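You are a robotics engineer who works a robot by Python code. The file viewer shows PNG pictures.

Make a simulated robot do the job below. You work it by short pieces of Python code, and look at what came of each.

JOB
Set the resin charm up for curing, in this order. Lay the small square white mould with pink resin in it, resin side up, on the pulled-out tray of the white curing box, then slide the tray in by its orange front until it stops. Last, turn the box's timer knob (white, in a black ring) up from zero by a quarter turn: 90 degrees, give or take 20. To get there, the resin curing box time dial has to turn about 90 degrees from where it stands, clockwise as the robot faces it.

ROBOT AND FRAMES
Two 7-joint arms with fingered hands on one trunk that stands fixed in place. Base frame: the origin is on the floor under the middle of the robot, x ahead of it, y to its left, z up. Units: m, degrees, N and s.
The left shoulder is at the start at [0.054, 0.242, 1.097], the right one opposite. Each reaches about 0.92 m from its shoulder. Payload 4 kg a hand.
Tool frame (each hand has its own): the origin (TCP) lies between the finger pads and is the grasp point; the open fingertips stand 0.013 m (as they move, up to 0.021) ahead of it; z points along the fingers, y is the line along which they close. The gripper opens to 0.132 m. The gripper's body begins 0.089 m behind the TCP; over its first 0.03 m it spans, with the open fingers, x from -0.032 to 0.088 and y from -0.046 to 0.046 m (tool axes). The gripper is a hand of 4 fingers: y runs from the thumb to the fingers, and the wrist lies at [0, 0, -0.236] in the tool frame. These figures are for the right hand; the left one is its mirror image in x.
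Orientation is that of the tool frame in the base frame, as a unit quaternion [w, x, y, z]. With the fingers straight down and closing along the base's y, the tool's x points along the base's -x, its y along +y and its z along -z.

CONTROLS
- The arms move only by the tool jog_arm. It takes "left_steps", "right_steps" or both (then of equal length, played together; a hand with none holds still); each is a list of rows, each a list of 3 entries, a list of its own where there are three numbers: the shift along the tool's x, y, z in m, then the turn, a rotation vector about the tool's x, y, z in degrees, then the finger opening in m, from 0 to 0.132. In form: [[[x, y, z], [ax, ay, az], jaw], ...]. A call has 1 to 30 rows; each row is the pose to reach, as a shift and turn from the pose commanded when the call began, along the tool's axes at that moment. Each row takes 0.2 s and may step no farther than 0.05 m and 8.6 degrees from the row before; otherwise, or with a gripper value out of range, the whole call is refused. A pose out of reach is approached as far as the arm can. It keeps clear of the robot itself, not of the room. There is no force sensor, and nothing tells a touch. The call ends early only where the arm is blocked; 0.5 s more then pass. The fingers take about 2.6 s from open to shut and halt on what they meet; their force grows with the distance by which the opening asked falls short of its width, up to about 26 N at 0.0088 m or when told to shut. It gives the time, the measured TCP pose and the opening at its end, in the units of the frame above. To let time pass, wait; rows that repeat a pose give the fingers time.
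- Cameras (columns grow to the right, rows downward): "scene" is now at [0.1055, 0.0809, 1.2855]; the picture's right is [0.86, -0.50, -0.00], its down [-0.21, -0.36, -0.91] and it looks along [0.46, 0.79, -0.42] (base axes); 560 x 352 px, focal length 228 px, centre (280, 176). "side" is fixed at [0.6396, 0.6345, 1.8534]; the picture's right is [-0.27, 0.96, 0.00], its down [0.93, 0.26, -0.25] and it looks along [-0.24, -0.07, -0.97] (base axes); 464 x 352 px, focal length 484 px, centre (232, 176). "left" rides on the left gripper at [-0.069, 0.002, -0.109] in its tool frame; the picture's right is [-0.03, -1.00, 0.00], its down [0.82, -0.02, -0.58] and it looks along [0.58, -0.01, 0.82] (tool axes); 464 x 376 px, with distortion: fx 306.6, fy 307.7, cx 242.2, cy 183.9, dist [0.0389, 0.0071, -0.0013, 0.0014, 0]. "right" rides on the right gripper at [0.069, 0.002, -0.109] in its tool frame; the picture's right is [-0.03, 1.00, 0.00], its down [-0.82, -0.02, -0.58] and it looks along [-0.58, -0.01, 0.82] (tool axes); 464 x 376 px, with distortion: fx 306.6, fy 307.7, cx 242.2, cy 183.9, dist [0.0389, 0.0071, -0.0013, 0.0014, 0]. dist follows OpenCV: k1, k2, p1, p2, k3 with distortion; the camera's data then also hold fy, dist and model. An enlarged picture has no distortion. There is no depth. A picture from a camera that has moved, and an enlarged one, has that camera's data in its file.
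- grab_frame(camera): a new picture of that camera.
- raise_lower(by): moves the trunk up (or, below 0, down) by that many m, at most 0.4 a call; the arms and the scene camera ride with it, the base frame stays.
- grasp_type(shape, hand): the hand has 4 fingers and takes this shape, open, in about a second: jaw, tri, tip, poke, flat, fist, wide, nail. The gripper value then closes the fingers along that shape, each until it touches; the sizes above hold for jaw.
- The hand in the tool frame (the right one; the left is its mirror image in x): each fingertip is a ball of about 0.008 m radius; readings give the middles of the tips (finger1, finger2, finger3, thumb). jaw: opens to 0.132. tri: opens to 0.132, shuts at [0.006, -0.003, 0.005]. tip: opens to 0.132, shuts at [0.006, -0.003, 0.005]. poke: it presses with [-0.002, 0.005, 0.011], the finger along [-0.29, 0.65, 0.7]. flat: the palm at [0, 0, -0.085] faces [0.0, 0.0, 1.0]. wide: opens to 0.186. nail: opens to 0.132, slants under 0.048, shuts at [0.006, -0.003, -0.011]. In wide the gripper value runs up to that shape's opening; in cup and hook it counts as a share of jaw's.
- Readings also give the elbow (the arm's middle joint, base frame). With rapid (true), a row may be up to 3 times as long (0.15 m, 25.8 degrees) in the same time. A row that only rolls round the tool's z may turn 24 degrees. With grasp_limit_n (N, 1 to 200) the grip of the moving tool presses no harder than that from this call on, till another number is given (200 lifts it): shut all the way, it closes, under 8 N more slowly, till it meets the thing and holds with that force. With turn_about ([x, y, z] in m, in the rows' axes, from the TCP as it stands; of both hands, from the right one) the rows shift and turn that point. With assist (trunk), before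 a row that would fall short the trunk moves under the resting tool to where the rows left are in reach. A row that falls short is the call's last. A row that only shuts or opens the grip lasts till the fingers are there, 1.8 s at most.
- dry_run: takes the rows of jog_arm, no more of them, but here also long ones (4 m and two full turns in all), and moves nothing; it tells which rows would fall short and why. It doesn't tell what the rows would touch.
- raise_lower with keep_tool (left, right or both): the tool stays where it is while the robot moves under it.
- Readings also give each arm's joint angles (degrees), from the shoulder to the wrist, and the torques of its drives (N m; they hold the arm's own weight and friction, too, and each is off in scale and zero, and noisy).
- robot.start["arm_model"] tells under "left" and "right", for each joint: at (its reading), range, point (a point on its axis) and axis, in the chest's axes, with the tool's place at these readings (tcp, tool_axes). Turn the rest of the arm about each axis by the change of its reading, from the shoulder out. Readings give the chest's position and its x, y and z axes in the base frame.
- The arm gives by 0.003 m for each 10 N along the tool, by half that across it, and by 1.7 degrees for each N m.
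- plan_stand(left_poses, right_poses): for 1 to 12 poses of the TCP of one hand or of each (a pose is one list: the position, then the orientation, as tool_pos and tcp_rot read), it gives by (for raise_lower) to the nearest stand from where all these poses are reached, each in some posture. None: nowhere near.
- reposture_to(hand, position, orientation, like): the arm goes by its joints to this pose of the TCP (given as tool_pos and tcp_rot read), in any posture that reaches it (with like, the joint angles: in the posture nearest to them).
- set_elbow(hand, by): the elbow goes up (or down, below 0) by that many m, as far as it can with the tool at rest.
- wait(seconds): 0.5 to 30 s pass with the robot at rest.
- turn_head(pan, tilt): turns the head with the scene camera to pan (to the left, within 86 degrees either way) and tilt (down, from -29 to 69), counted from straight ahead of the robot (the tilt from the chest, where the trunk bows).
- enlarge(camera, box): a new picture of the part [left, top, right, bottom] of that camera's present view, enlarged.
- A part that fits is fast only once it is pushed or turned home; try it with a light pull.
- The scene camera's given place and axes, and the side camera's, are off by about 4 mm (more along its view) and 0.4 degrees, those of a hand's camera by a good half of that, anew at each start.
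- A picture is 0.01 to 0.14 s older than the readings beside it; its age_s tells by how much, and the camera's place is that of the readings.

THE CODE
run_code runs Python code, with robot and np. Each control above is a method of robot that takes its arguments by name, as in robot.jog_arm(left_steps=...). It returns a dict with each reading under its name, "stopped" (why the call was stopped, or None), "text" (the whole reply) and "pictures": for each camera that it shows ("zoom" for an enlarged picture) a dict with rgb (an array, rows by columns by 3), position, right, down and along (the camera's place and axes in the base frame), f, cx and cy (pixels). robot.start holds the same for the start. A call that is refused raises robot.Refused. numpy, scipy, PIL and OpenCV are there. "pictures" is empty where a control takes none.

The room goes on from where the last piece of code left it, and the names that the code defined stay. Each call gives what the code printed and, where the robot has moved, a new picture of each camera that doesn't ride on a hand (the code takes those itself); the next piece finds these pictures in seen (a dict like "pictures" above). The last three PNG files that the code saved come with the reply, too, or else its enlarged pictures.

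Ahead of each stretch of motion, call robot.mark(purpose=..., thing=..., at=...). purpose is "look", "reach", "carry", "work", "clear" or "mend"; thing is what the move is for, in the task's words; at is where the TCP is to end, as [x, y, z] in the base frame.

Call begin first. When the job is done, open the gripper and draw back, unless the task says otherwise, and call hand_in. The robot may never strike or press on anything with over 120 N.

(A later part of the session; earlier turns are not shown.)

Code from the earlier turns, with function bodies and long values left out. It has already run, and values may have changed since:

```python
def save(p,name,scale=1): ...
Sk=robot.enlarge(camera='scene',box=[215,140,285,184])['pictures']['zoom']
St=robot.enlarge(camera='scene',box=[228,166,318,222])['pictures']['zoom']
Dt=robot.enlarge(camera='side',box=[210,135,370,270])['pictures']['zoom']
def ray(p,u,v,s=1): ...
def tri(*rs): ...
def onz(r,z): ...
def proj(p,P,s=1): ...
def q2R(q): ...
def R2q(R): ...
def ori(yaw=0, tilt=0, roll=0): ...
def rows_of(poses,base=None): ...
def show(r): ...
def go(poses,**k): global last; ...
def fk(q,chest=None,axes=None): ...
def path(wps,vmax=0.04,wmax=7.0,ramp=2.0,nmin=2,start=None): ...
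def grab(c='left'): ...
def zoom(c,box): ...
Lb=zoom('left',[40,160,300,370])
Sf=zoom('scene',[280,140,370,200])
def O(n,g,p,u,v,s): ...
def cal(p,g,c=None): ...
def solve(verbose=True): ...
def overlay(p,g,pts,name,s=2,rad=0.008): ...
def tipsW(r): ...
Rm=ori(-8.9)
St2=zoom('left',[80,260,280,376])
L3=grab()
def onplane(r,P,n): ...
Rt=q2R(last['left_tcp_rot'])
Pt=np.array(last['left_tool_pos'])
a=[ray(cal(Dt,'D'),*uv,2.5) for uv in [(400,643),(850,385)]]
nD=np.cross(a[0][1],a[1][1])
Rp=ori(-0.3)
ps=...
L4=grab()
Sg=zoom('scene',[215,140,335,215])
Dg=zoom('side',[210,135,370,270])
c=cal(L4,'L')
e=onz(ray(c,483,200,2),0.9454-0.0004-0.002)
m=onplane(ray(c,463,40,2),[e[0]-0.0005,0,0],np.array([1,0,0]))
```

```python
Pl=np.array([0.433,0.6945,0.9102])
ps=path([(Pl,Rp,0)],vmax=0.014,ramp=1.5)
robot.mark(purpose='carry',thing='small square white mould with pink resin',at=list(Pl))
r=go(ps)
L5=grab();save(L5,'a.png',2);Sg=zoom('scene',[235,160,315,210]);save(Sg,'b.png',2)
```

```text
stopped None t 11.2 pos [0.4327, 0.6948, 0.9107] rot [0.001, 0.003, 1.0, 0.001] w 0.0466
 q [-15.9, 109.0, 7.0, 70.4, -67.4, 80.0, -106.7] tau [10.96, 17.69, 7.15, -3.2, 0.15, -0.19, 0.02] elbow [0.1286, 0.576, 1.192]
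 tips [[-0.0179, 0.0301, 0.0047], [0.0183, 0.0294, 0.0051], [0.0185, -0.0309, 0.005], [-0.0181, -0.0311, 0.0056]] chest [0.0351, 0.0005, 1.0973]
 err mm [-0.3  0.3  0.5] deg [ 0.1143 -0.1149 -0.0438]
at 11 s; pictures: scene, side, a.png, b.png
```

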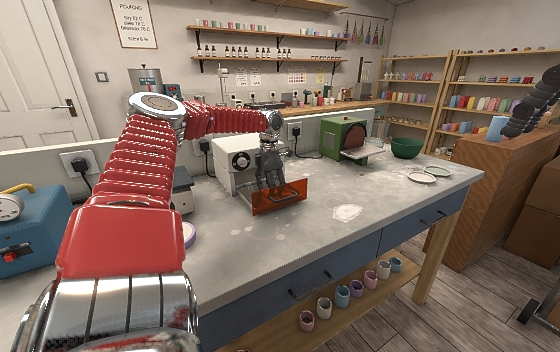

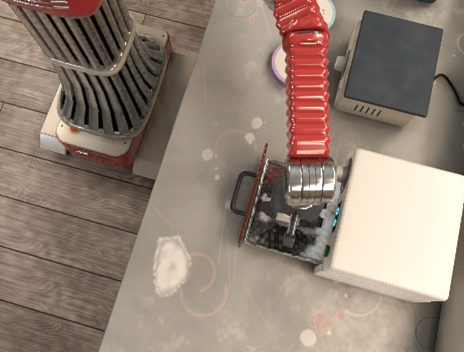

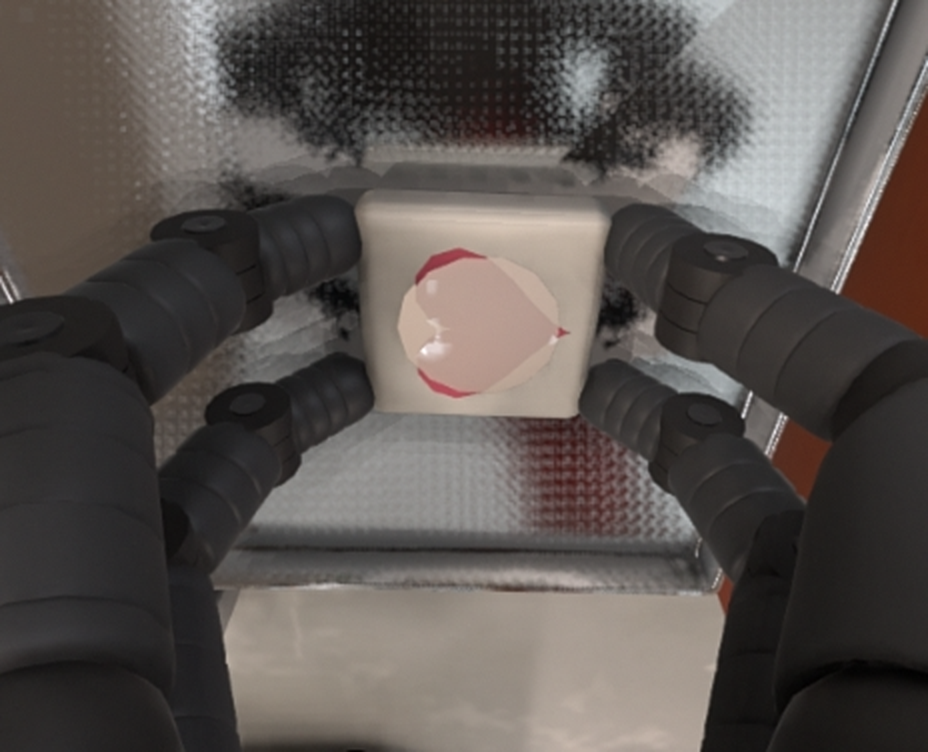

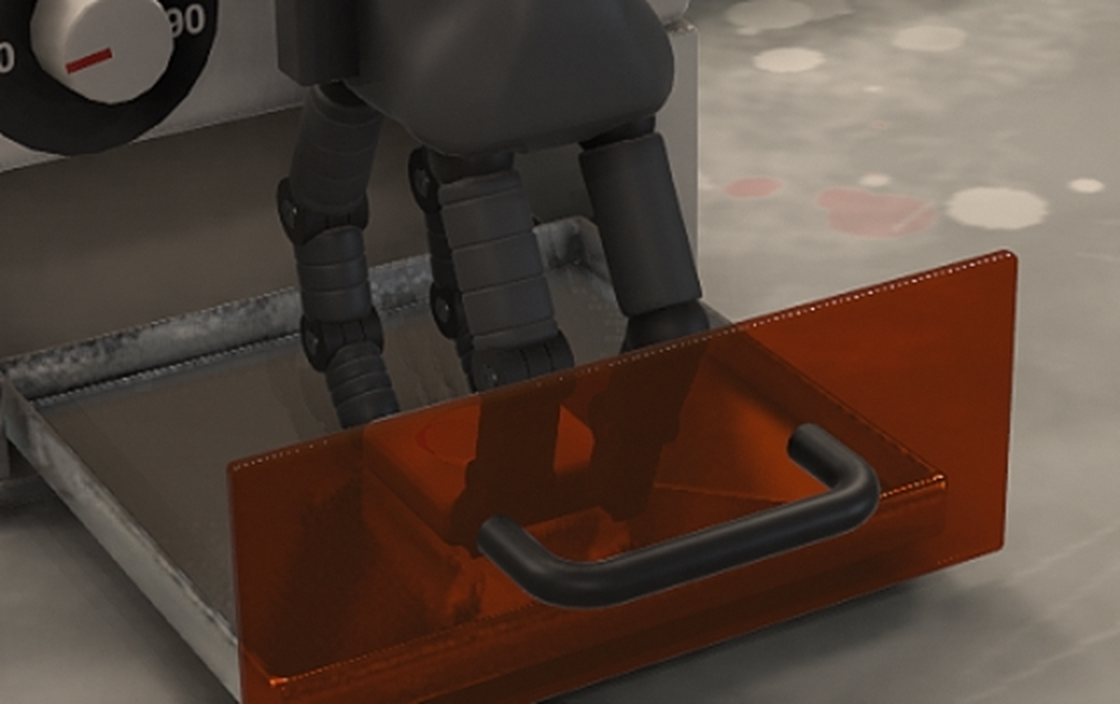

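```python
def hand_spheres(w):
    a=w/2+0.008;S=[]
    for sx in (-.018,.018):
        for sy in (-1,1):
            ch=[(a,0.005,0.008),(0.044+(a-0.030)*0.85,-0.015,0.011),(0.053+(a-0.030)*0.55,-0.046,0.013),(0.034,-0.09,0.014)]
            for c0,c1 in zip(ch,ch[1:]):
                for t in (0,.33,.66): S.append((sx,sy*(c0[0]+t*(c1[0]-c0[0])),c0[1]+t*(c1[1]-c0[1]),c0[2]+t*(c1[2]-c0[2])))
    for sx in (-.02,.02):
        for sy in (-.032,0,.032): S+= [(sx,sy,-0.103,0.016),(sx,sy*.8,-0.13,0.016)]
    S+=[(-0.075,0,-0.115,0.018),(0,0,-0.17,0.04),(0,0,-0.236,0.055)]
    return np.array(S)
def world(slide=0.0):
    s=slide
    return {'table':([-1,0.40,0],[2,1.2,0.8812]),'plate':([0.331,0.612+s,0.888],[0.532,0.6175+s,0.969]),'bar':([0.385,0.577+s,0.931],[0.476,0.588+s,0.941]),
     'rootL':([0.385,0.58+s,0.931],[0.396,0.612+s,0.941]),'rootR':([0.465,0.58+s,0.931],[0.476,0.612+s,0.941]),'box':([0.323,0.769,0.972],[0.535,1.0,1.046]),
     'knob':([0.351,0.749,0.989],[0.383,0.77,1.021]),'go':([0.498,0.761,0.997],[0.522,0.77,1.021]),'mould':([0.408,0.669+s,0.896],[0.458,0.719+s,0.910])}
def clearance(ps,slide=0.0):
    out={}
    for i,(p,R,j) in enumerate(ps):
        S=hand_spheres(j);C=p+R.apply(S[:,:3])
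        for n,(lo,hi) in world(slide(p) if callable(slide) else slide).items():
            d=(np.linalg.norm(np.maximum(0,np.maximum(np.array(lo)-C,C-np.array(hi))),axis=1)-S[:,3]).min()
            if n not in out or d*1000<out[n][0]: out[n]=(round(d*1000,1),i)
    return out
st={'p':np.array([0.433,0.6945,0.909]),'R':Rp,'j':0.058}
Rpush=ori(-0.3,60)
wp_out=[([0.433,0.694,0.95],Rp,0.057),([0.432,0.678,0.995],ori(-.3,8),0.046),([0.431,0.615,1.012],ori(-.3,32),0.036),([0.431,0.556,0.975],ori(-.3,54),0.035),([0.431,0.556,0.943],Rpush,0.035),([0.431,0.575,0.9365],Rpush,0.035)]
ps_out=path(wp_out,vmax=0.032,start=st);print(len(ps_out),{k:(float(a),b) for k,(a,b) in clearance(ps_out).items()})
ps_push=[(np.array([0.4315,y,0.9365]),Rpush,0.035) for y in (0.6,0.65,0.7,0.737)]
print({k:(float(a),b) for k,(a,b) in clearance(ps_push,lambda p:max(0,p[1]-0.587)).items()})
K=np.array([0.367,0.755,1.005])
rest=[([0.42,0.70,0.95],ori(-.3,66,-8),0.035),([0.367,0.71,1.005],ori(-.3,90,-45),0.04),(K,ori(-.3,90,-45),0.04),(K,ori(-.3,90,0),0.04),(K,ori(-.3,90,50),0.04),([0.367,0.65,1.005],ori(-.3,90,50),0.04)]
print(robot.dry_run(left_steps=rows_of(ps_out+ps_push+rest))['text'])
```

```text
14 {'table': (17.0, 13), 'plate': (7.0, 0), 'bar': (7.6, 13), 'rootL': (14.8, 13), 'rootR': (13.9, 13), 'box': (5.0, 1), 'knob': (19.3, 2), 'go': (36.4, 1), 'mould': (3.5, 0)}
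{'table': (17.0, 0), 'plate': (-0.2, 0), 'bar': (11.1, 3), 'rootL': (15.2, 3), 'rootR': (13.6, 3), 'box': (11.0, 3), 'knob': (21.2, 3), 'go': (43.5, 3), 'mould': (71.5, 0)}
every row is in reach
left fingertips at the last pose, as now bent (base frame): [[0.401, 0.655, 1.011], [0.378, 0.655, 1.038], [0.331, 0.656, 0.999], [0.354, 0.655, 0.972]]
at 11 s; pictures: scene, side
```

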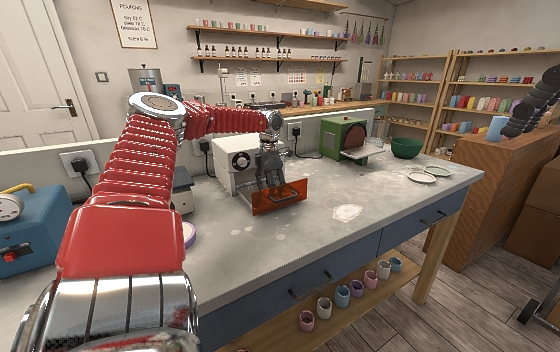

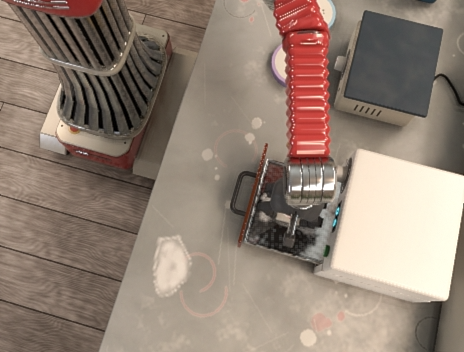

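```python
Pl2=np.array([0.433,0.694,0.909])
robot.mark(purpose='clear',thing='small square white mould with pink resin',at=[0.433,0.69,0.965])
st={'p':Pl2,'R':Rp,'j':0.057}
ps=[(Pl2,Rp,0.0),(Pl2,Rp,0.057)]+path([([0.433,0.6935,0.935],Rp,0.057),([0.433,0.690,0.965],ori(-.3,1),0.053)],vmax=0.025,ramp=1.5,start=st)
r=go(ps)
L6=grab();save(L6,'a.png',2);Sg=zoom('scene',[215,140,335,215]);save(Sg,'b.png',2)
```

```text
stopped None t 13.5 pos [0.4317, 0.6915, 0.9662] rot [-0.001, 0.002, 1.0, 0.007] w 0.0517
 q [-10.3, 111.9, 6.4, 70.2, -66.9, 85.6, -106.3] tau [10.65, 18.11, 7.31, -3.64, 0.14, -0.02, -0.03] elbow [0.1274, 0.5699, 1.2131]
 tips [[-0.0174, 0.0344, 0.0049], [0.0177, 0.0344, 0.0055], [0.0184, -0.0339, 0.0048], [-0.0182, -0.0338, 0.0045]] chest [0.0351, 0.0005, 1.0972]
 err mm [-1.3  1.5  1.2] deg [-0.1976  0.1171  0.0718]
at 14 s; pictures: scene, side, a.png, b.png
```

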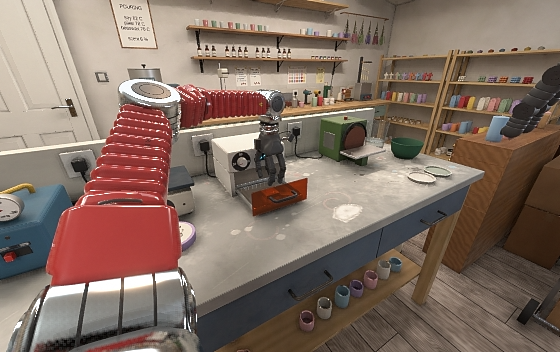

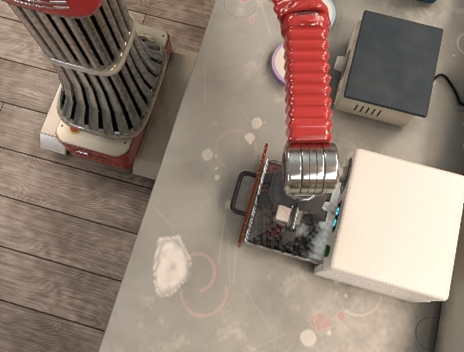

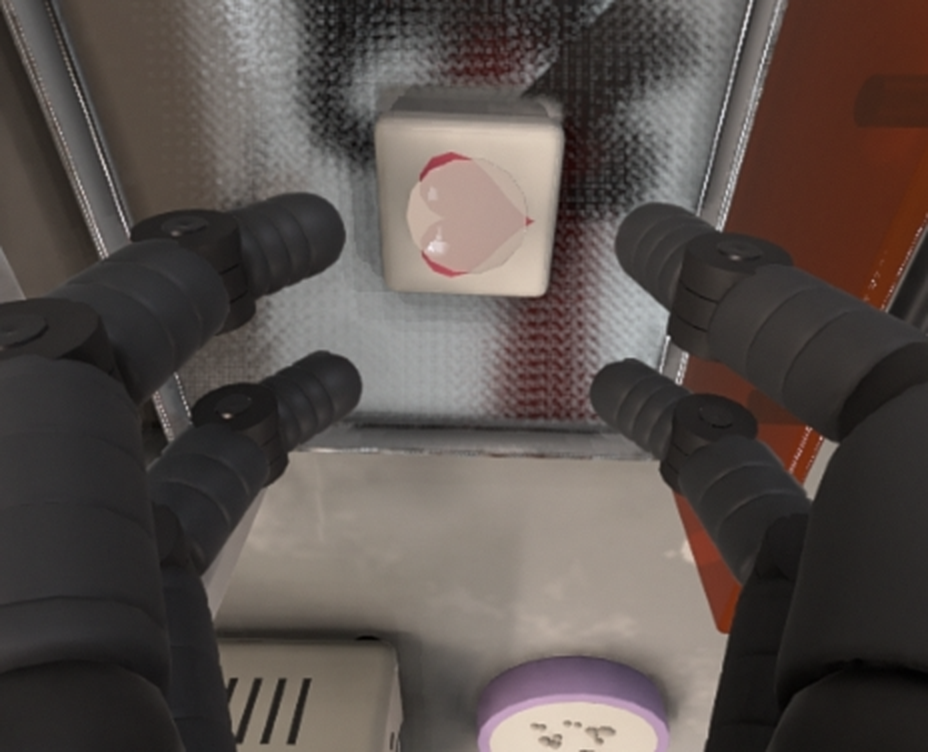

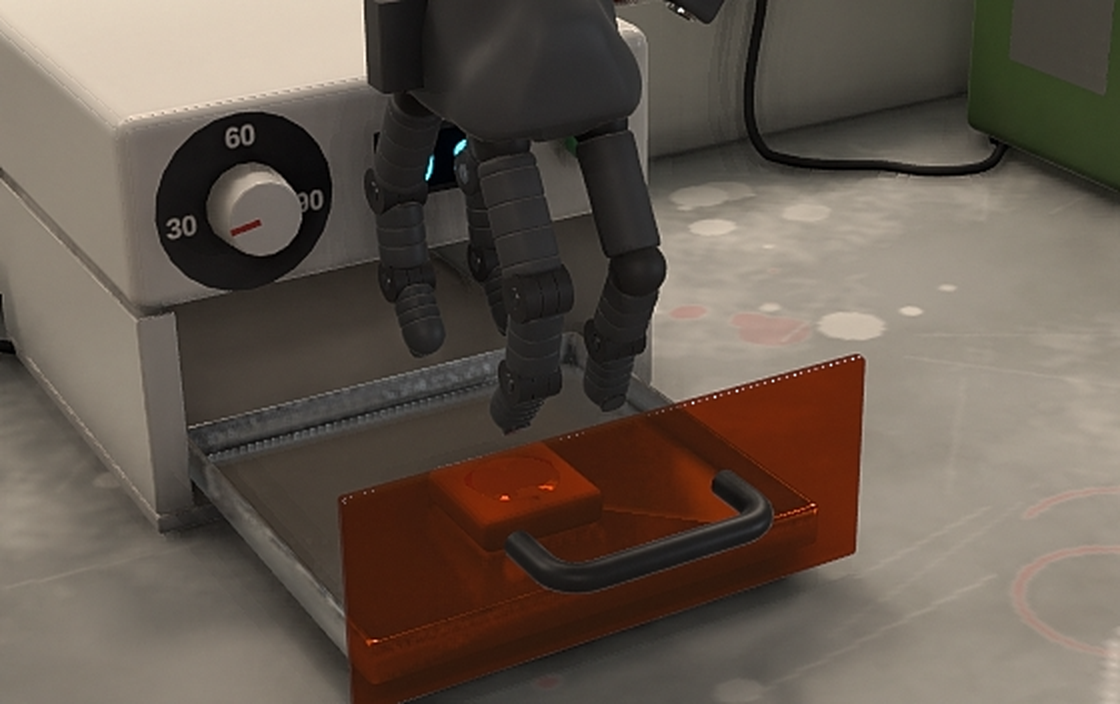

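```python
print('heart tip',tri(ray(cal(L6,'L'),535,222,2),ray(cal(L5,'L'),570,332,2)),onz(ray(cal(L6,'L'),535,222,2),0.9095))
wp_out=[([0.432,0.672,1.0],ori(-.3,9),0.045),([0.431,0.615,1.016],ori(-.3,32),0.036),([0.431,0.554,0.978],ori(-.3,54),0.035),([0.431,0.554,0.945],Rpush,0.035),([0.431,0.572,0.937],Rpush,0.035)]
ps=path(wp_out,vmax=0.032,ramp=1.5);print(len(ps),{k:(float(a),b) for k,(a,b) in clearance(ps).items()})
d=robot.dry_run(left_steps=rows_of(ps));print(d['text'])
assert 'every row' in d['text']
robot.mark(purpose='reach',thing="tray's orange front",at=[0.431,0.572,0.937])
r=go(ps)
L7=grab();overlay(L7,'L',tipsW(r),'a.png');Sg=zoom('scene',[215,140,335,235]);save(Sg,'b.png',2);Dg=zoom('side',[190,135,370,270]);save(Dg,'c.png',2);print(tipsW(r))
```

```text
heart tip (array([0.4333, 0.6769, 0.91  ]), [0.0002, 0.0002]) [0.433  0.6771 0.9095]
11 {'table': (17.5, 10), 'plate': (14.8, 10), 'bar': (7.6, 10), 'rootL': (15.1, 10), 'rootR': (14.3, 10), 'box': (17.2, 0), 'knob': (20.7, 0), 'go': (39.1, 0), 'mould': (52.4, 0)}
every row is in reach
left fingertips at the last pose, as now bent (base frame): [[0.449, 0.594, 0.964], [0.413, 0.594, 0.964], [0.413, 0.56, 0.905], [0.449, 0.56, 0.905]]
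stopped None t 16.2 pos [0.4299, 0.5727, 0.9373] rot [0.0, 0.002, 0.866, 0.499] w 0.0352
 q [-28.4, 131.6, 10.0, 119.5, -113.4, 93.6, -34.7] tau [13.87, 8.68, 5.0, -2.56, -0.44, 0.55, 0.08] elbow [0.2202, 0.5027, 1.2724]
 tips [[-0.0186, 0.0267, 0.0054], [0.0183, 0.0254, 0.005], [0.0183, -0.0255, 0.0054], [-0.0185, -0.0256, 0.0047]] chest [0.0352, 0.0003, 1.097]
 err mm [-1.1  0.7  0.3] deg [-0.0975  0.1149  0.1014]
[[0.4486 0.5907 0.9577]
 [0.4117 0.5898 0.9568]
 [0.4115 0.5646 0.9126]
 [0.4483 0.5639 0.9128]]
at 16 s; pictures: scene, side, a.png, b.png, c.png
```

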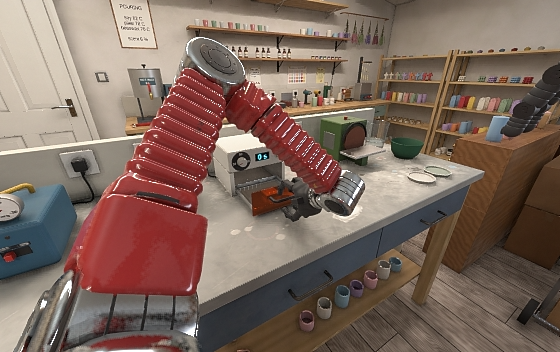

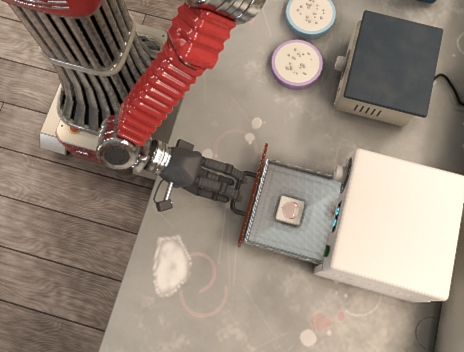

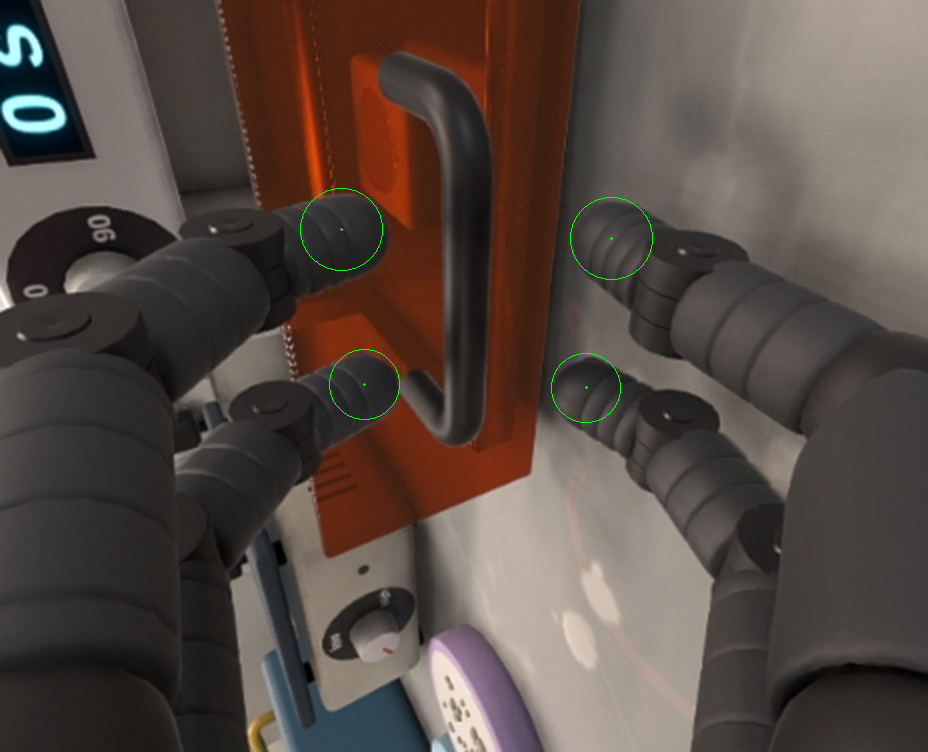

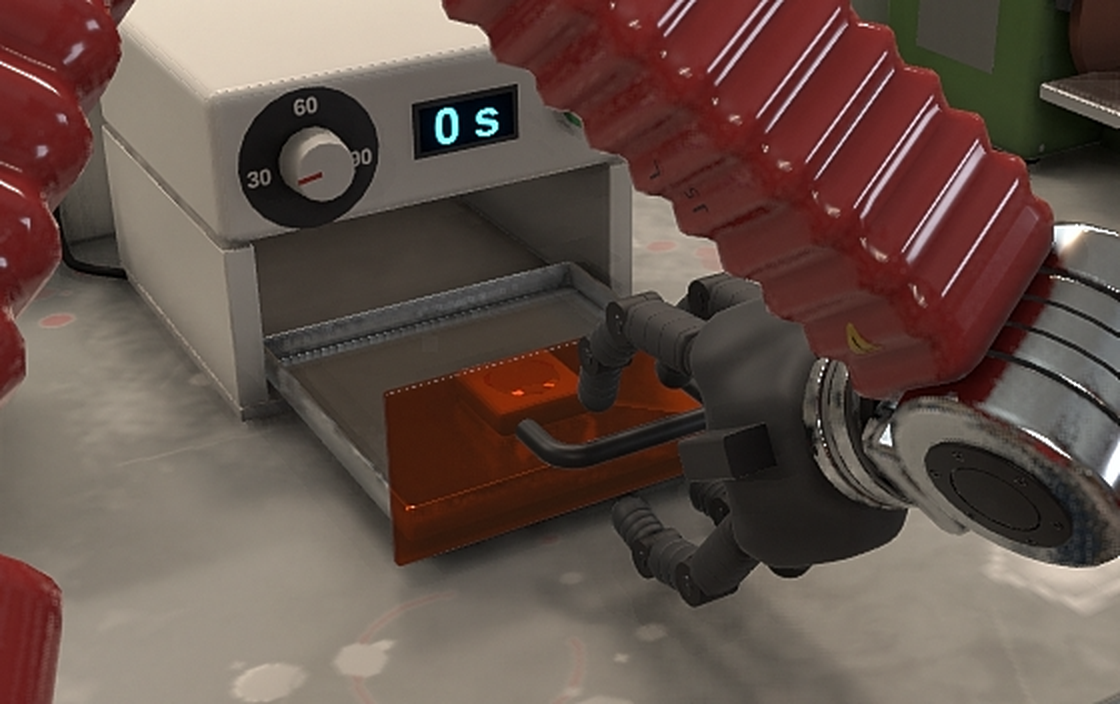

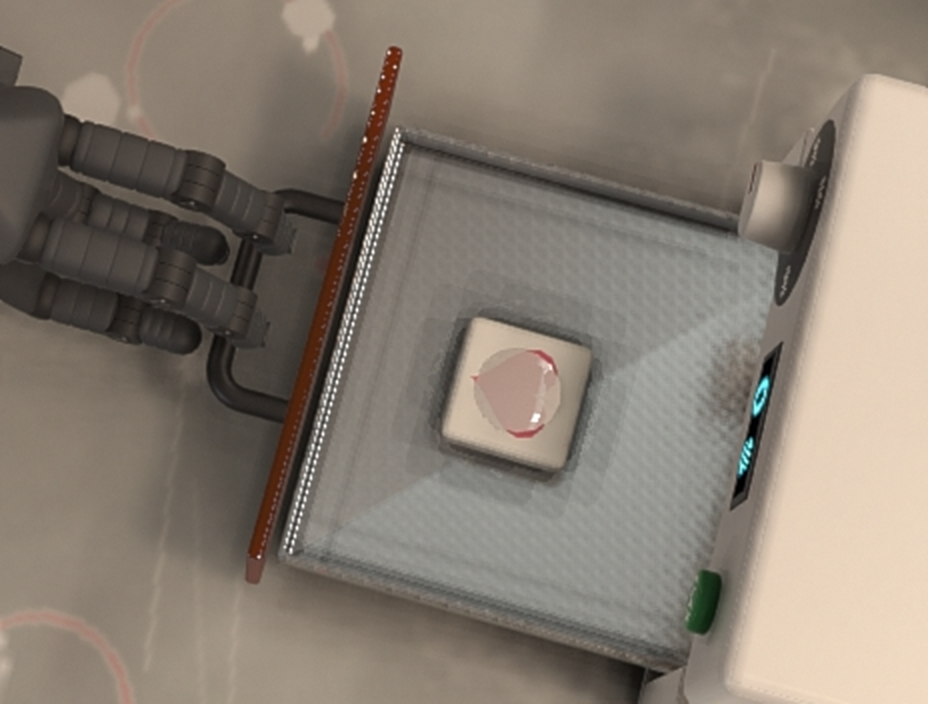

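```python
ps=path([([0.432,0.727,0.9362],Rpush,0.035)],vmax=0.014,ramp=2.5);print(len(ps))
robot.mark(purpose='work',thing="tray's orange front",at=[0.432,0.738,0.936])
r=go(ps)
L8=grab();overlay(L8,'L',tipsW(r),'a.png');Sg=zoom('scene',[205,130,305,210]);save(Sg,'b.png',2);Dg=zoom('side',[270,140,390,280]);save(Dg,'c.png',2.5);print(tipsW(r))
```

```text
14
stopped None t 19.3 pos [0.4315, 0.7272, 0.9377] rot [0.0, 0.001, 0.867, 0.499] w 0.0352
 q [-19.1, 121.5, -5.3, 103.2, -124.5, 79.5, -52.4] tau [12.4, 13.87, 5.46, -3.72, -0.83, 0.69, 0.09] elbow [0.1654, 0.547, 1.2463]
 tips [[-0.0181, 0.0249, 0.0048], [0.0182, 0.0265, 0.0048], [0.0183, -0.0255, 0.0054], [-0.0185, -0.0256, 0.0047]] chest [0.0349, -0.0002, 1.0988]
 err mm [-0.5  0.2  1.5] deg [-0.1549  0.0577  0.2008]
[[0.4496 0.7438 0.9568]
 [0.4134 0.7447 0.9582]
 [0.4132 0.7191 0.913 ]
 [0.45   0.7184 0.9132]]
at 19 s; pictures: scene, side, a.png, b.png, c.png
```

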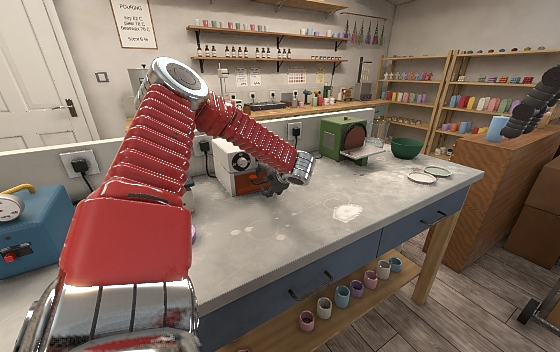

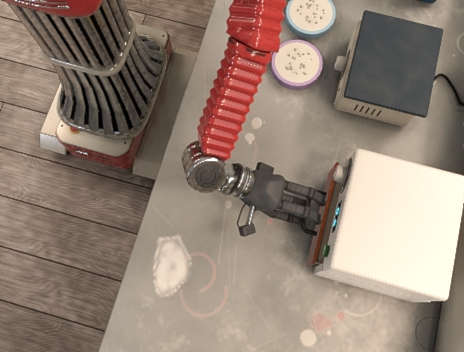

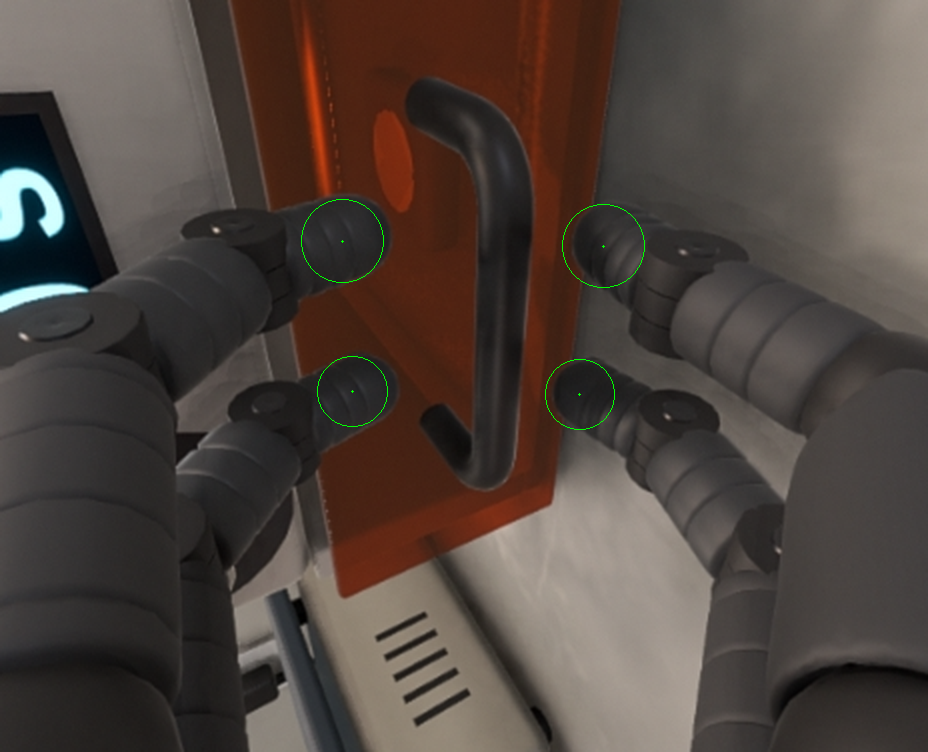

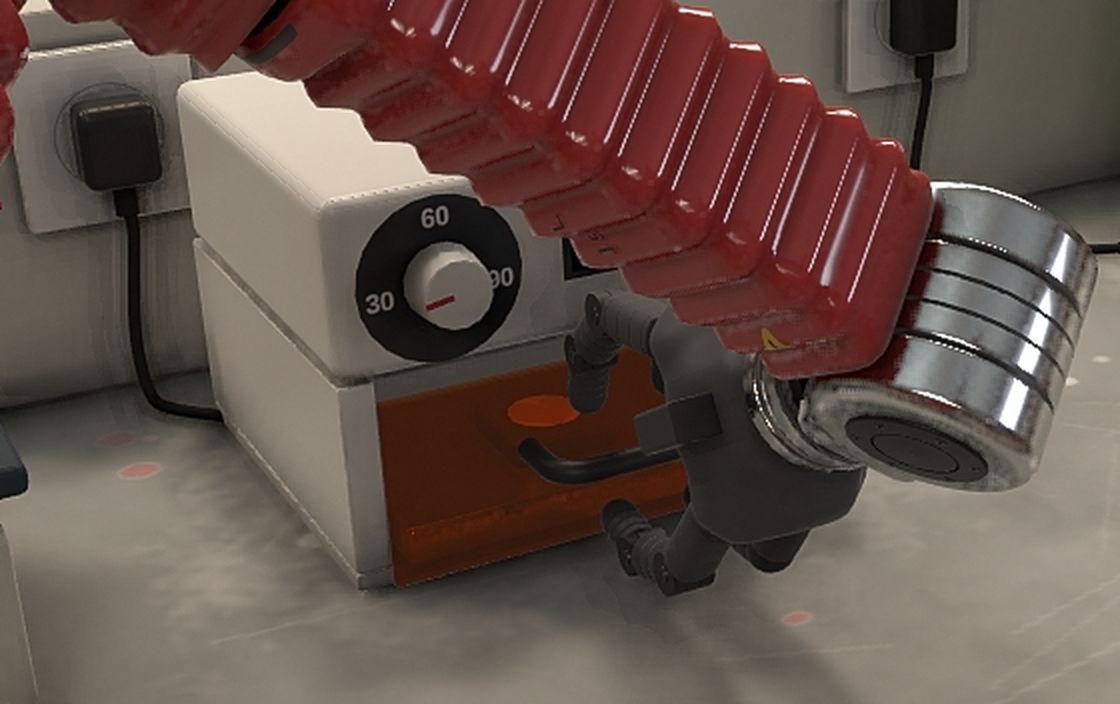

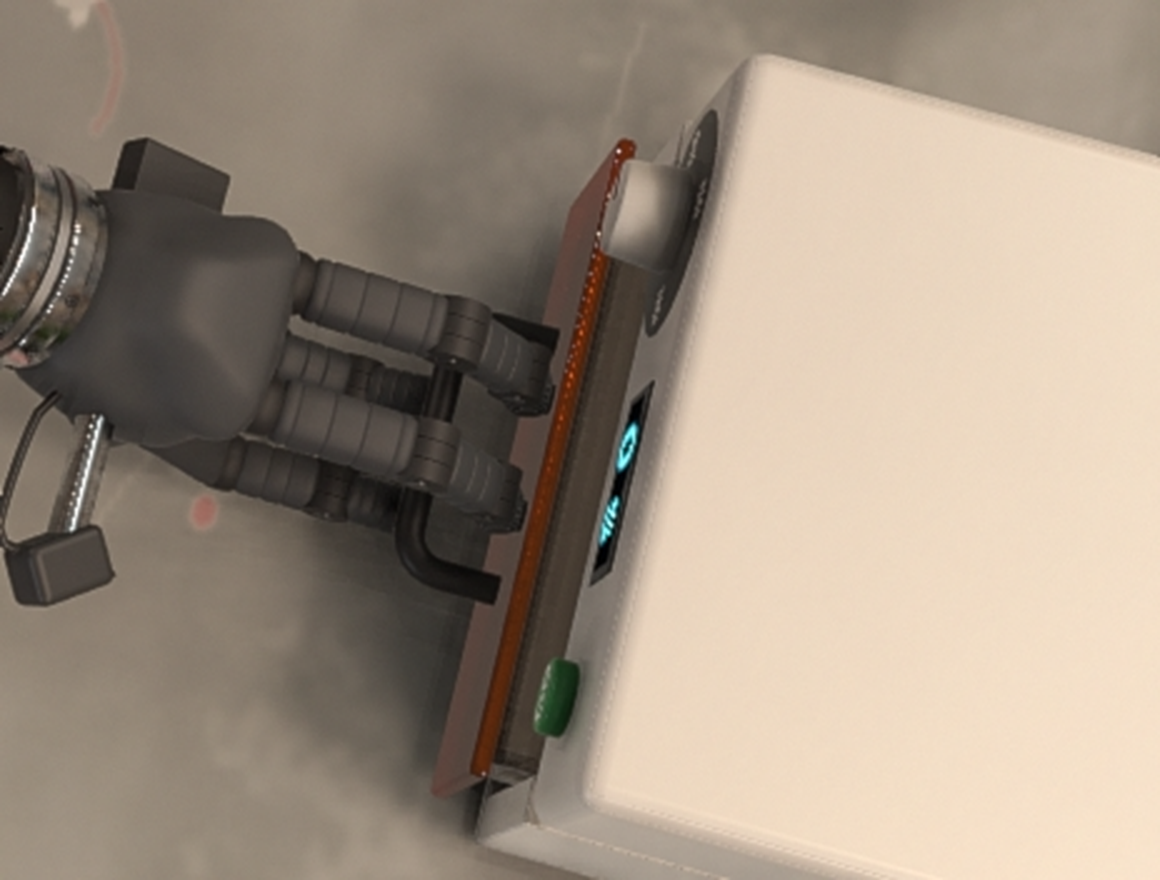

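```python
c=cal(Dg,'D')
for n,uv in [('TR',(481,772)),('TL',(625,143))]: print(n,onz(ray(c,*uv,2.5),0.9681))
for n,uv in [('post R top outer',(530,822)),('post R top inner',(534,783))]: print(n,onz(ray(c,*uv,2.5),0.972))
print('post R foot',onz(ray(c,477,838,2.5),0.8812))
for uv in [(236,547),(300,536),(1068,362),(1116,352)]: print('post tops',onplane(ray(cal(Sk,'S'),*uv,2),[0,0.7695,0],np.array([0,1,0])))
Dc=zoom('side',[305,245,345,275]);save(Dc,'a.png',2);Sc=zoom('scene',[225,165,265,200]);save(Sc,'b.png',2)
```

```text
TR [0.5294 0.7549 0.9681]
TL [0.334  0.7543 0.9681]
post R top outer [0.5398 0.771  0.972 ]
post R top inner [0.5288 0.7697 0.972 ]
post R foot [0.5389 0.7703 0.8812]
post tops [0.322  0.7695 0.9717]
post tops [0.336  0.7695 0.971 ]
post tops [0.5261 0.7695 0.9716]
post tops [0.5394 0.7695 0.9714]
at 19 s; pictures: a.png, b.png
```

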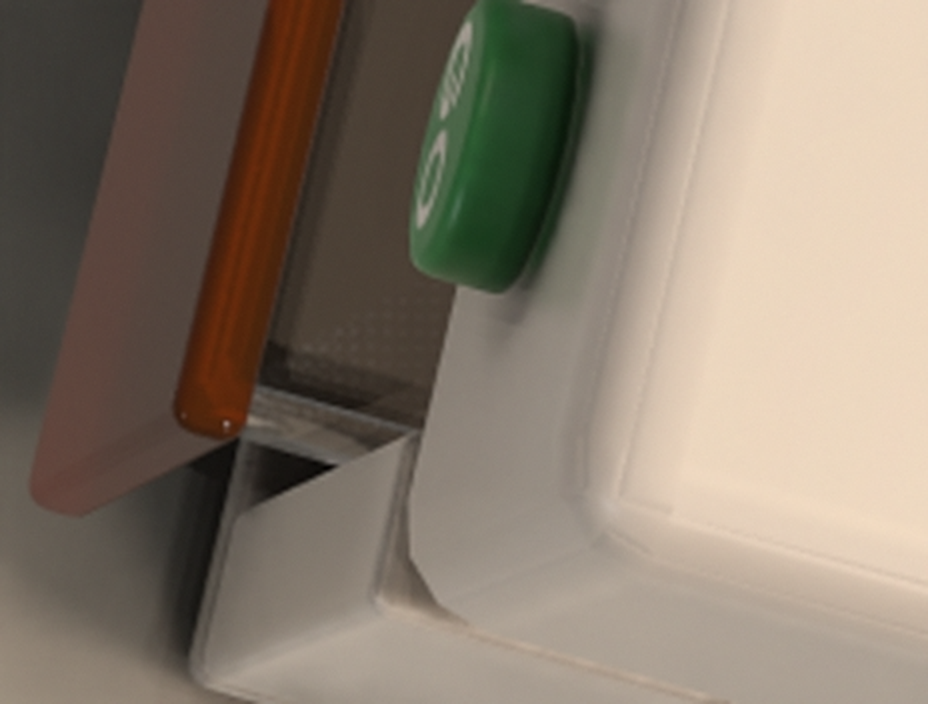

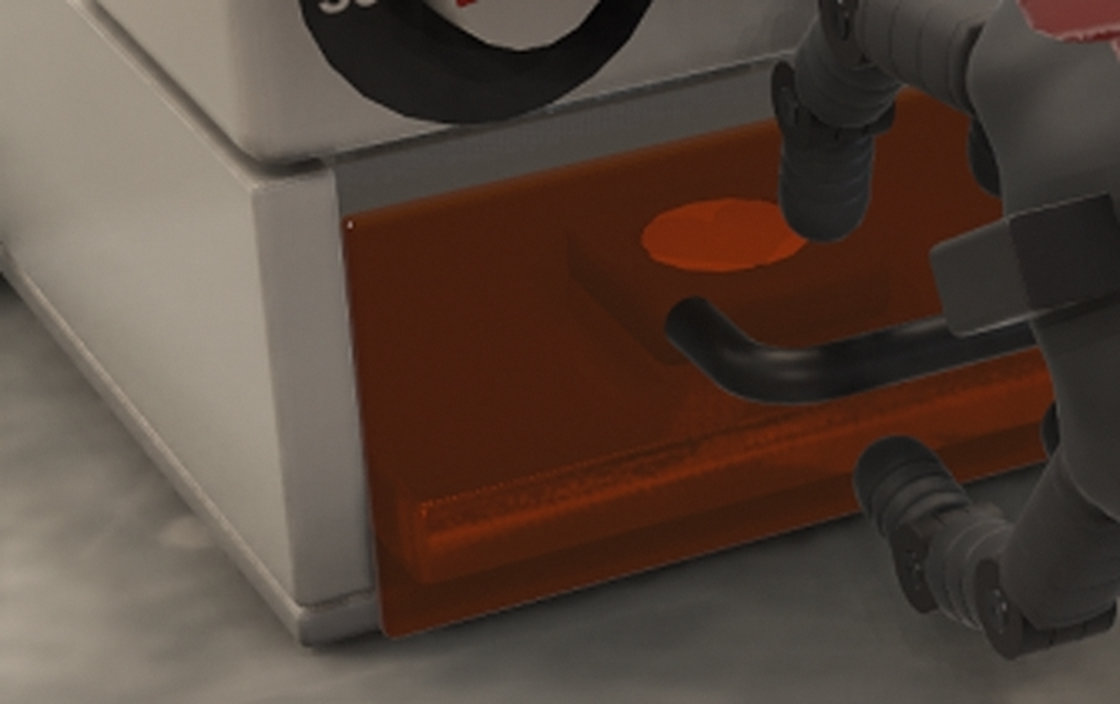

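```python
ps=[(np.array([0.432,y,0.9358]),Rpush,0.035) for y in (0.732,0.7375,0.7405,0.7415)]
robot.mark(purpose='work',thing="tray's orange front",at=[0.432,0.7415,0.936])
r=go(ps)
Dc=zoom('side',[305,245,345,275]);save(Dc,'a.png',2);Sc=zoom('scene',[225,165,265,200]);save(Sc,'b.png',2);Dg=zoom('side',[270,140,390,280]);save(Dg,'c.png',2.5);print(tipsW(r))
```

```text
stopped None t 20.6 pos [0.4319, 0.7393, 0.9378] rot [0.0, 0.002, 0.865, 0.501] w 0.0345
 q [-18.9, 121.1, -6.1, 101.6, -125.3, 78.3, -53.4] tau [11.2, 13.42, 3.19, -5.84, -0.98, 0.97, 0.1] elbow [0.16, 0.5469, 1.2425]
 tips [[-0.0183, 0.0229, 0.0035], [0.0178, 0.0229, 0.0039], [0.0183, -0.0255, 0.0054], [-0.0185, -0.0256, 0.0047]] chest [0.0345, -0.0004, 1.0983]
 err mm [-0.1 -2.2  2. ] deg [0.1584 0.1142 0.1014]
[[0.4503 0.7537 0.9559]
 [0.4142 0.7541 0.9558]
 [0.4135 0.7314 0.913 ]
 [0.4503 0.7306 0.9132]]
at 21 s; pictures: scene, side, a.png, b.png, c.png
```

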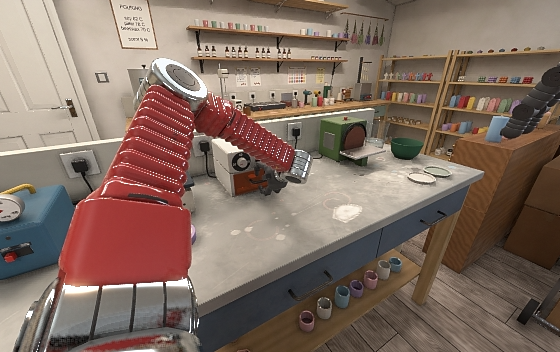

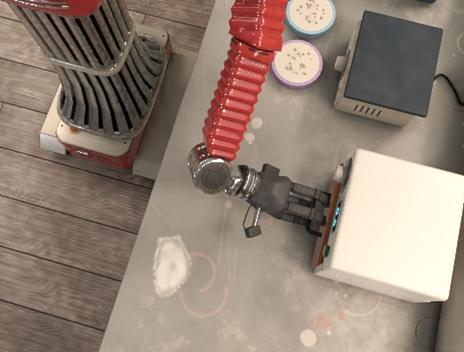

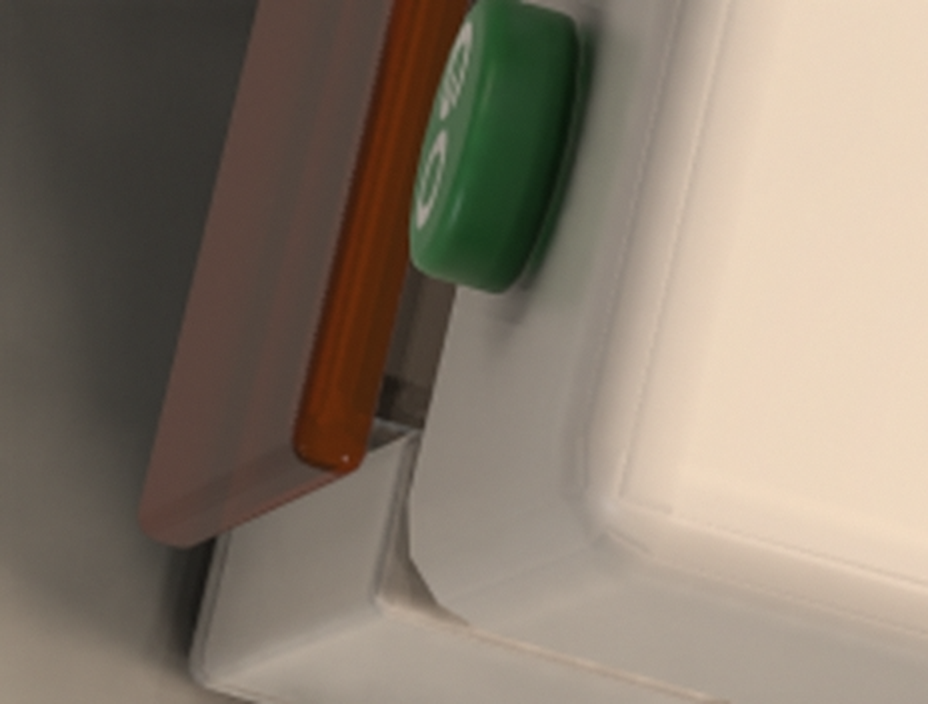

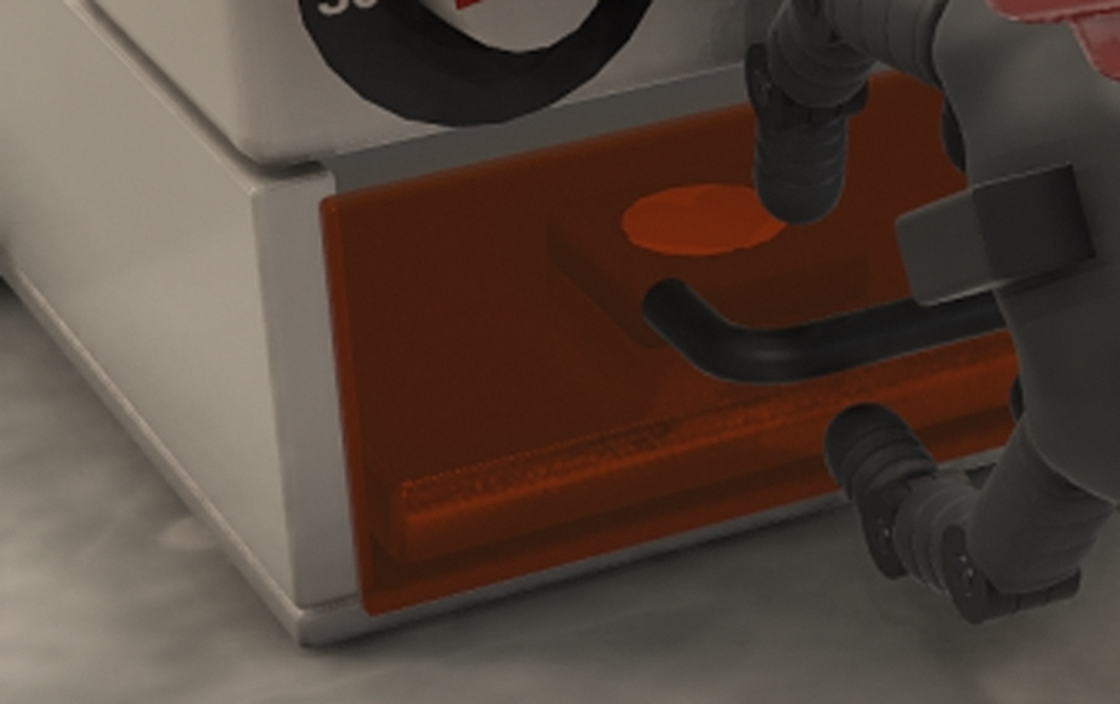

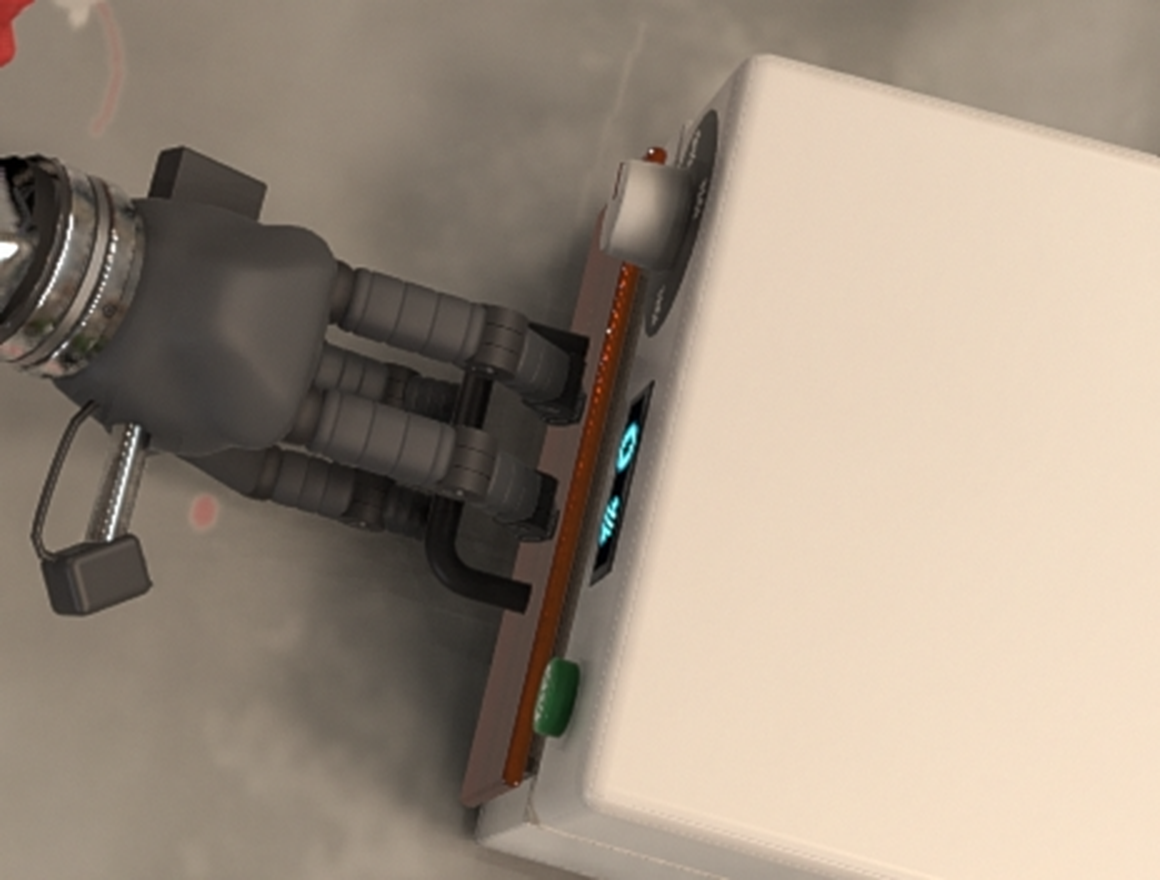

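```python
c=cal(Dg,'D')
for n,uv in [('TR',(512,781)),('TL',(656,152))]: print(n,onz(ray(c,*uv,2.5),0.9681))
ny=np.array([0,1.,0])
def circ(pic,g,uvs,y,s):
    P=np.array([onplane(ray(cal(pic,g),*uv,s),[0,y,0],ny) for uv in uvs])[:,[0,2]]
    a=np.linalg.lstsq(np.c_[2*P,np.ones(len(P))],(P**2).sum(1),rcond=None)[0];return a[:2],np.sqrt(a[2]+a[:2]@a[:2])
print('ring',circ(Sk,'S',[(268,355),(300,256),(375,201),(440,191),(520,216),(572,320),(540,420),(470,483),(400,497),(305,456)],0.7688,2))
print('face',circ(Sk,'S',[(396,375),(415,330),(468,309),(510,335),(521,372),(500,420),(453,439),(410,418)],0.7497,2))
print('base',circ(Sk,'S',[(356,355),(372,308),(400,287),(435,279),(366,392)],0.7685,2))
a0=[onplane(ray(cal(Sk,'S'),*uv,2),[0,0.7495,0],ny) for uv in [(449,381),(398,400)]];v=a0[1]-a0[0];print('pointer angle (cw from up)',np.degrees(np.arctan2(v[0],v[2])))
K=np.array([0.3668,0.7535,1.0078])
Rk=lambda roll: ori(0,90,roll)
wp=[([0.430,0.715,0.939],ori(-.3,61),0.036),([0.418,0.695,0.958],ori(-.3,68,-10),0.04),([0.385,0.695,0.998],ori(0,84,-35),0.044),([K[0],0.722,K[2]],Rk(-45),0.045)]
ps=path(wp,vmax=0.03,ramp=1.5);print(len(ps),{k:(float(a),b) for k,(a,b) in clearance(ps,0.15).items()})
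pk=[(K,Rk(a),0.013) for a in range(-45,50,15)];print({k:(float(a),b) for k,(a,b) in clearance(pk+[(K,Rk(47),0.042),(K,Rk(-45),0.045)],0.15).items()})
print(robot.dry_run(left_steps=rows_of(ps+pk))['text'])
```

```text
TR [0.5295 0.7641 0.9681]
TL [0.3343 0.764  0.9681]
ring (array([0.3665, 1.0083]), np.float64(0.03415240961400477))
face (array([0.3668, 1.0079]), np.float64(0.014027271712497895))
base (array([0.3667, 1.0076]), np.float64(0.015266160568414866))
pointer angle (cw from up) -99.17232960813736
11 {'table': (16.6, 0), 'plate': (4.3, 0), 'bar': (10.9, 0), 'rootL': (15.3, 0), 'rootR': (13.4, 0), 'box': (15.2, 0), 'knob': (18.9, 10), 'go': (45.0, 0), 'mould': (75.2, 0)}
{'table': (53.7, 7), 'plate': (-2.3, 8), 'bar': (8.3, 8), 'rootL': (9.0, 8), 'rootR': (54.4, 8), 'box': (2.5, 0), 'knob': (-8.0, 2), 'go': (79.3, 8), 'mould': (85.5, 8)}
every row is in reach
left fingertips at the last pose, as now bent (base frame): [[0.395, 0.758, 1.012], [0.37, 0.758, 1.037], [0.336, 0.759, 1.003], [0.361, 0.759, 0.977]]
at 21 s; pictures: scene, side
```

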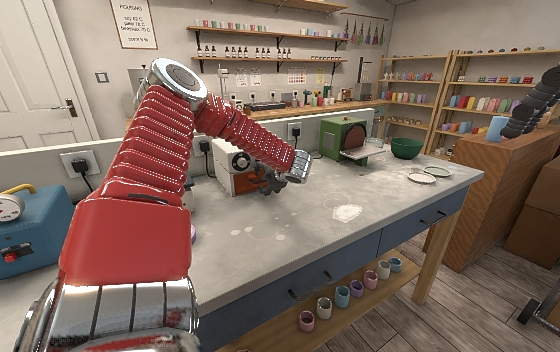

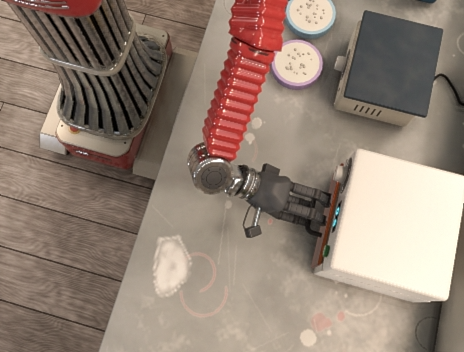

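```python
wp=[([0.431,0.716,0.938],ori(-.3,61),0.035),([0.420,0.698,0.958],ori(-.3,68),0.033),([0.385,0.700,0.998],ori(0,84),0.030),([K[0],0.728,K[2]-0.001],Rk(0),0.029)]
ps=path(wp,vmax=0.028,ramp=1.5);print(len(ps),{k:(float(a),b) for k,(a,b) in clearance(ps,0.15).items()})
pk=[(K,Rk(a),0.012) for a in range(0,100,12)];print({k:(float(a),b) for k,(a,b) in clearance(pk+[(K,Rk(93),0.03),(K,Rk(0),0.029)],0.15).items()})
d=robot.dry_run(left_steps=rows_of(ps+pk+[([K[0],0.64,1.03],Rk(93),0.08)]));print(d['text'])
assert 'every row' in d['text']
robot.mark(purpose='reach',thing='timer knob',at=list(K))
r=go(ps)
L9=grab();overlay(L9,'L',tipsW(r),'a.png');Sg=zoom('scene',[205,130,305,210]);save(Sg,'b.png',2);Dg=zoom('side',[290,140,370,201]);overlay(Dg,'D',tipsW(r),'c.png');print(tipsW(r))
```

```text
8 {'table': (16.3, 0), 'plate': (3.4, 0), 'bar': (10.6, 1), 'rootL': (15.2, 0), 'rootR': (13.0, 0), 'box': (14.5, 0), 'knob': (8.8, 7), 'go': (44.6, 0), 'mould': (74.3, 0)}
{'table': (33.7, 9), 'plate': (6.2, 10), 'bar': (11.2, 10), 'rootL': (12.5, 10), 'rootR': (58.8, 9), 'box': (2.5, 0), 'knob': (-8.0, 1), 'go': (82.8, 9), 'mould': (90.9, 10)}
every row is in reach
left fingertips at the last pose, as now bent (base frame): [[0.388, 0.644, 1.011], [0.39, 0.644, 1.047], [0.342, 0.645, 1.05], [0.339, 0.645, 1.014]]
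stopped None t 22.6 pos [0.3654, 0.7292, 1.0085] rot [0.002, 0.001, 0.709, 0.706] w 0.0292
 q [-18.9, 129.0, -19.4, 117.3, -143.0, 99.5, -31.8] tau [10.65, 12.31, 3.49, -3.58, -0.56, 0.72, 0.11] elbow [0.1718, 0.5235, 1.2781]
 tips [[-0.0178, 0.0223, 0.0051], [0.0181, 0.0234, 0.0046], [0.0181, -0.023, 0.0045], [-0.0179, -0.0231, 0.0049]] chest [0.0354, 0.0001, 1.0982]
 err mm [-1.4  1.2  1.7] deg [-0.2429 -0.081  -0.2429]
[[0.3832 0.7343 1.0308]
 [0.3473 0.734  1.0319]
 [0.3474 0.7337 0.9855]
 [0.3834 0.7339 0.9854]]
at 23 s; pictures: scene, side, a.png, b.png, c.png
```

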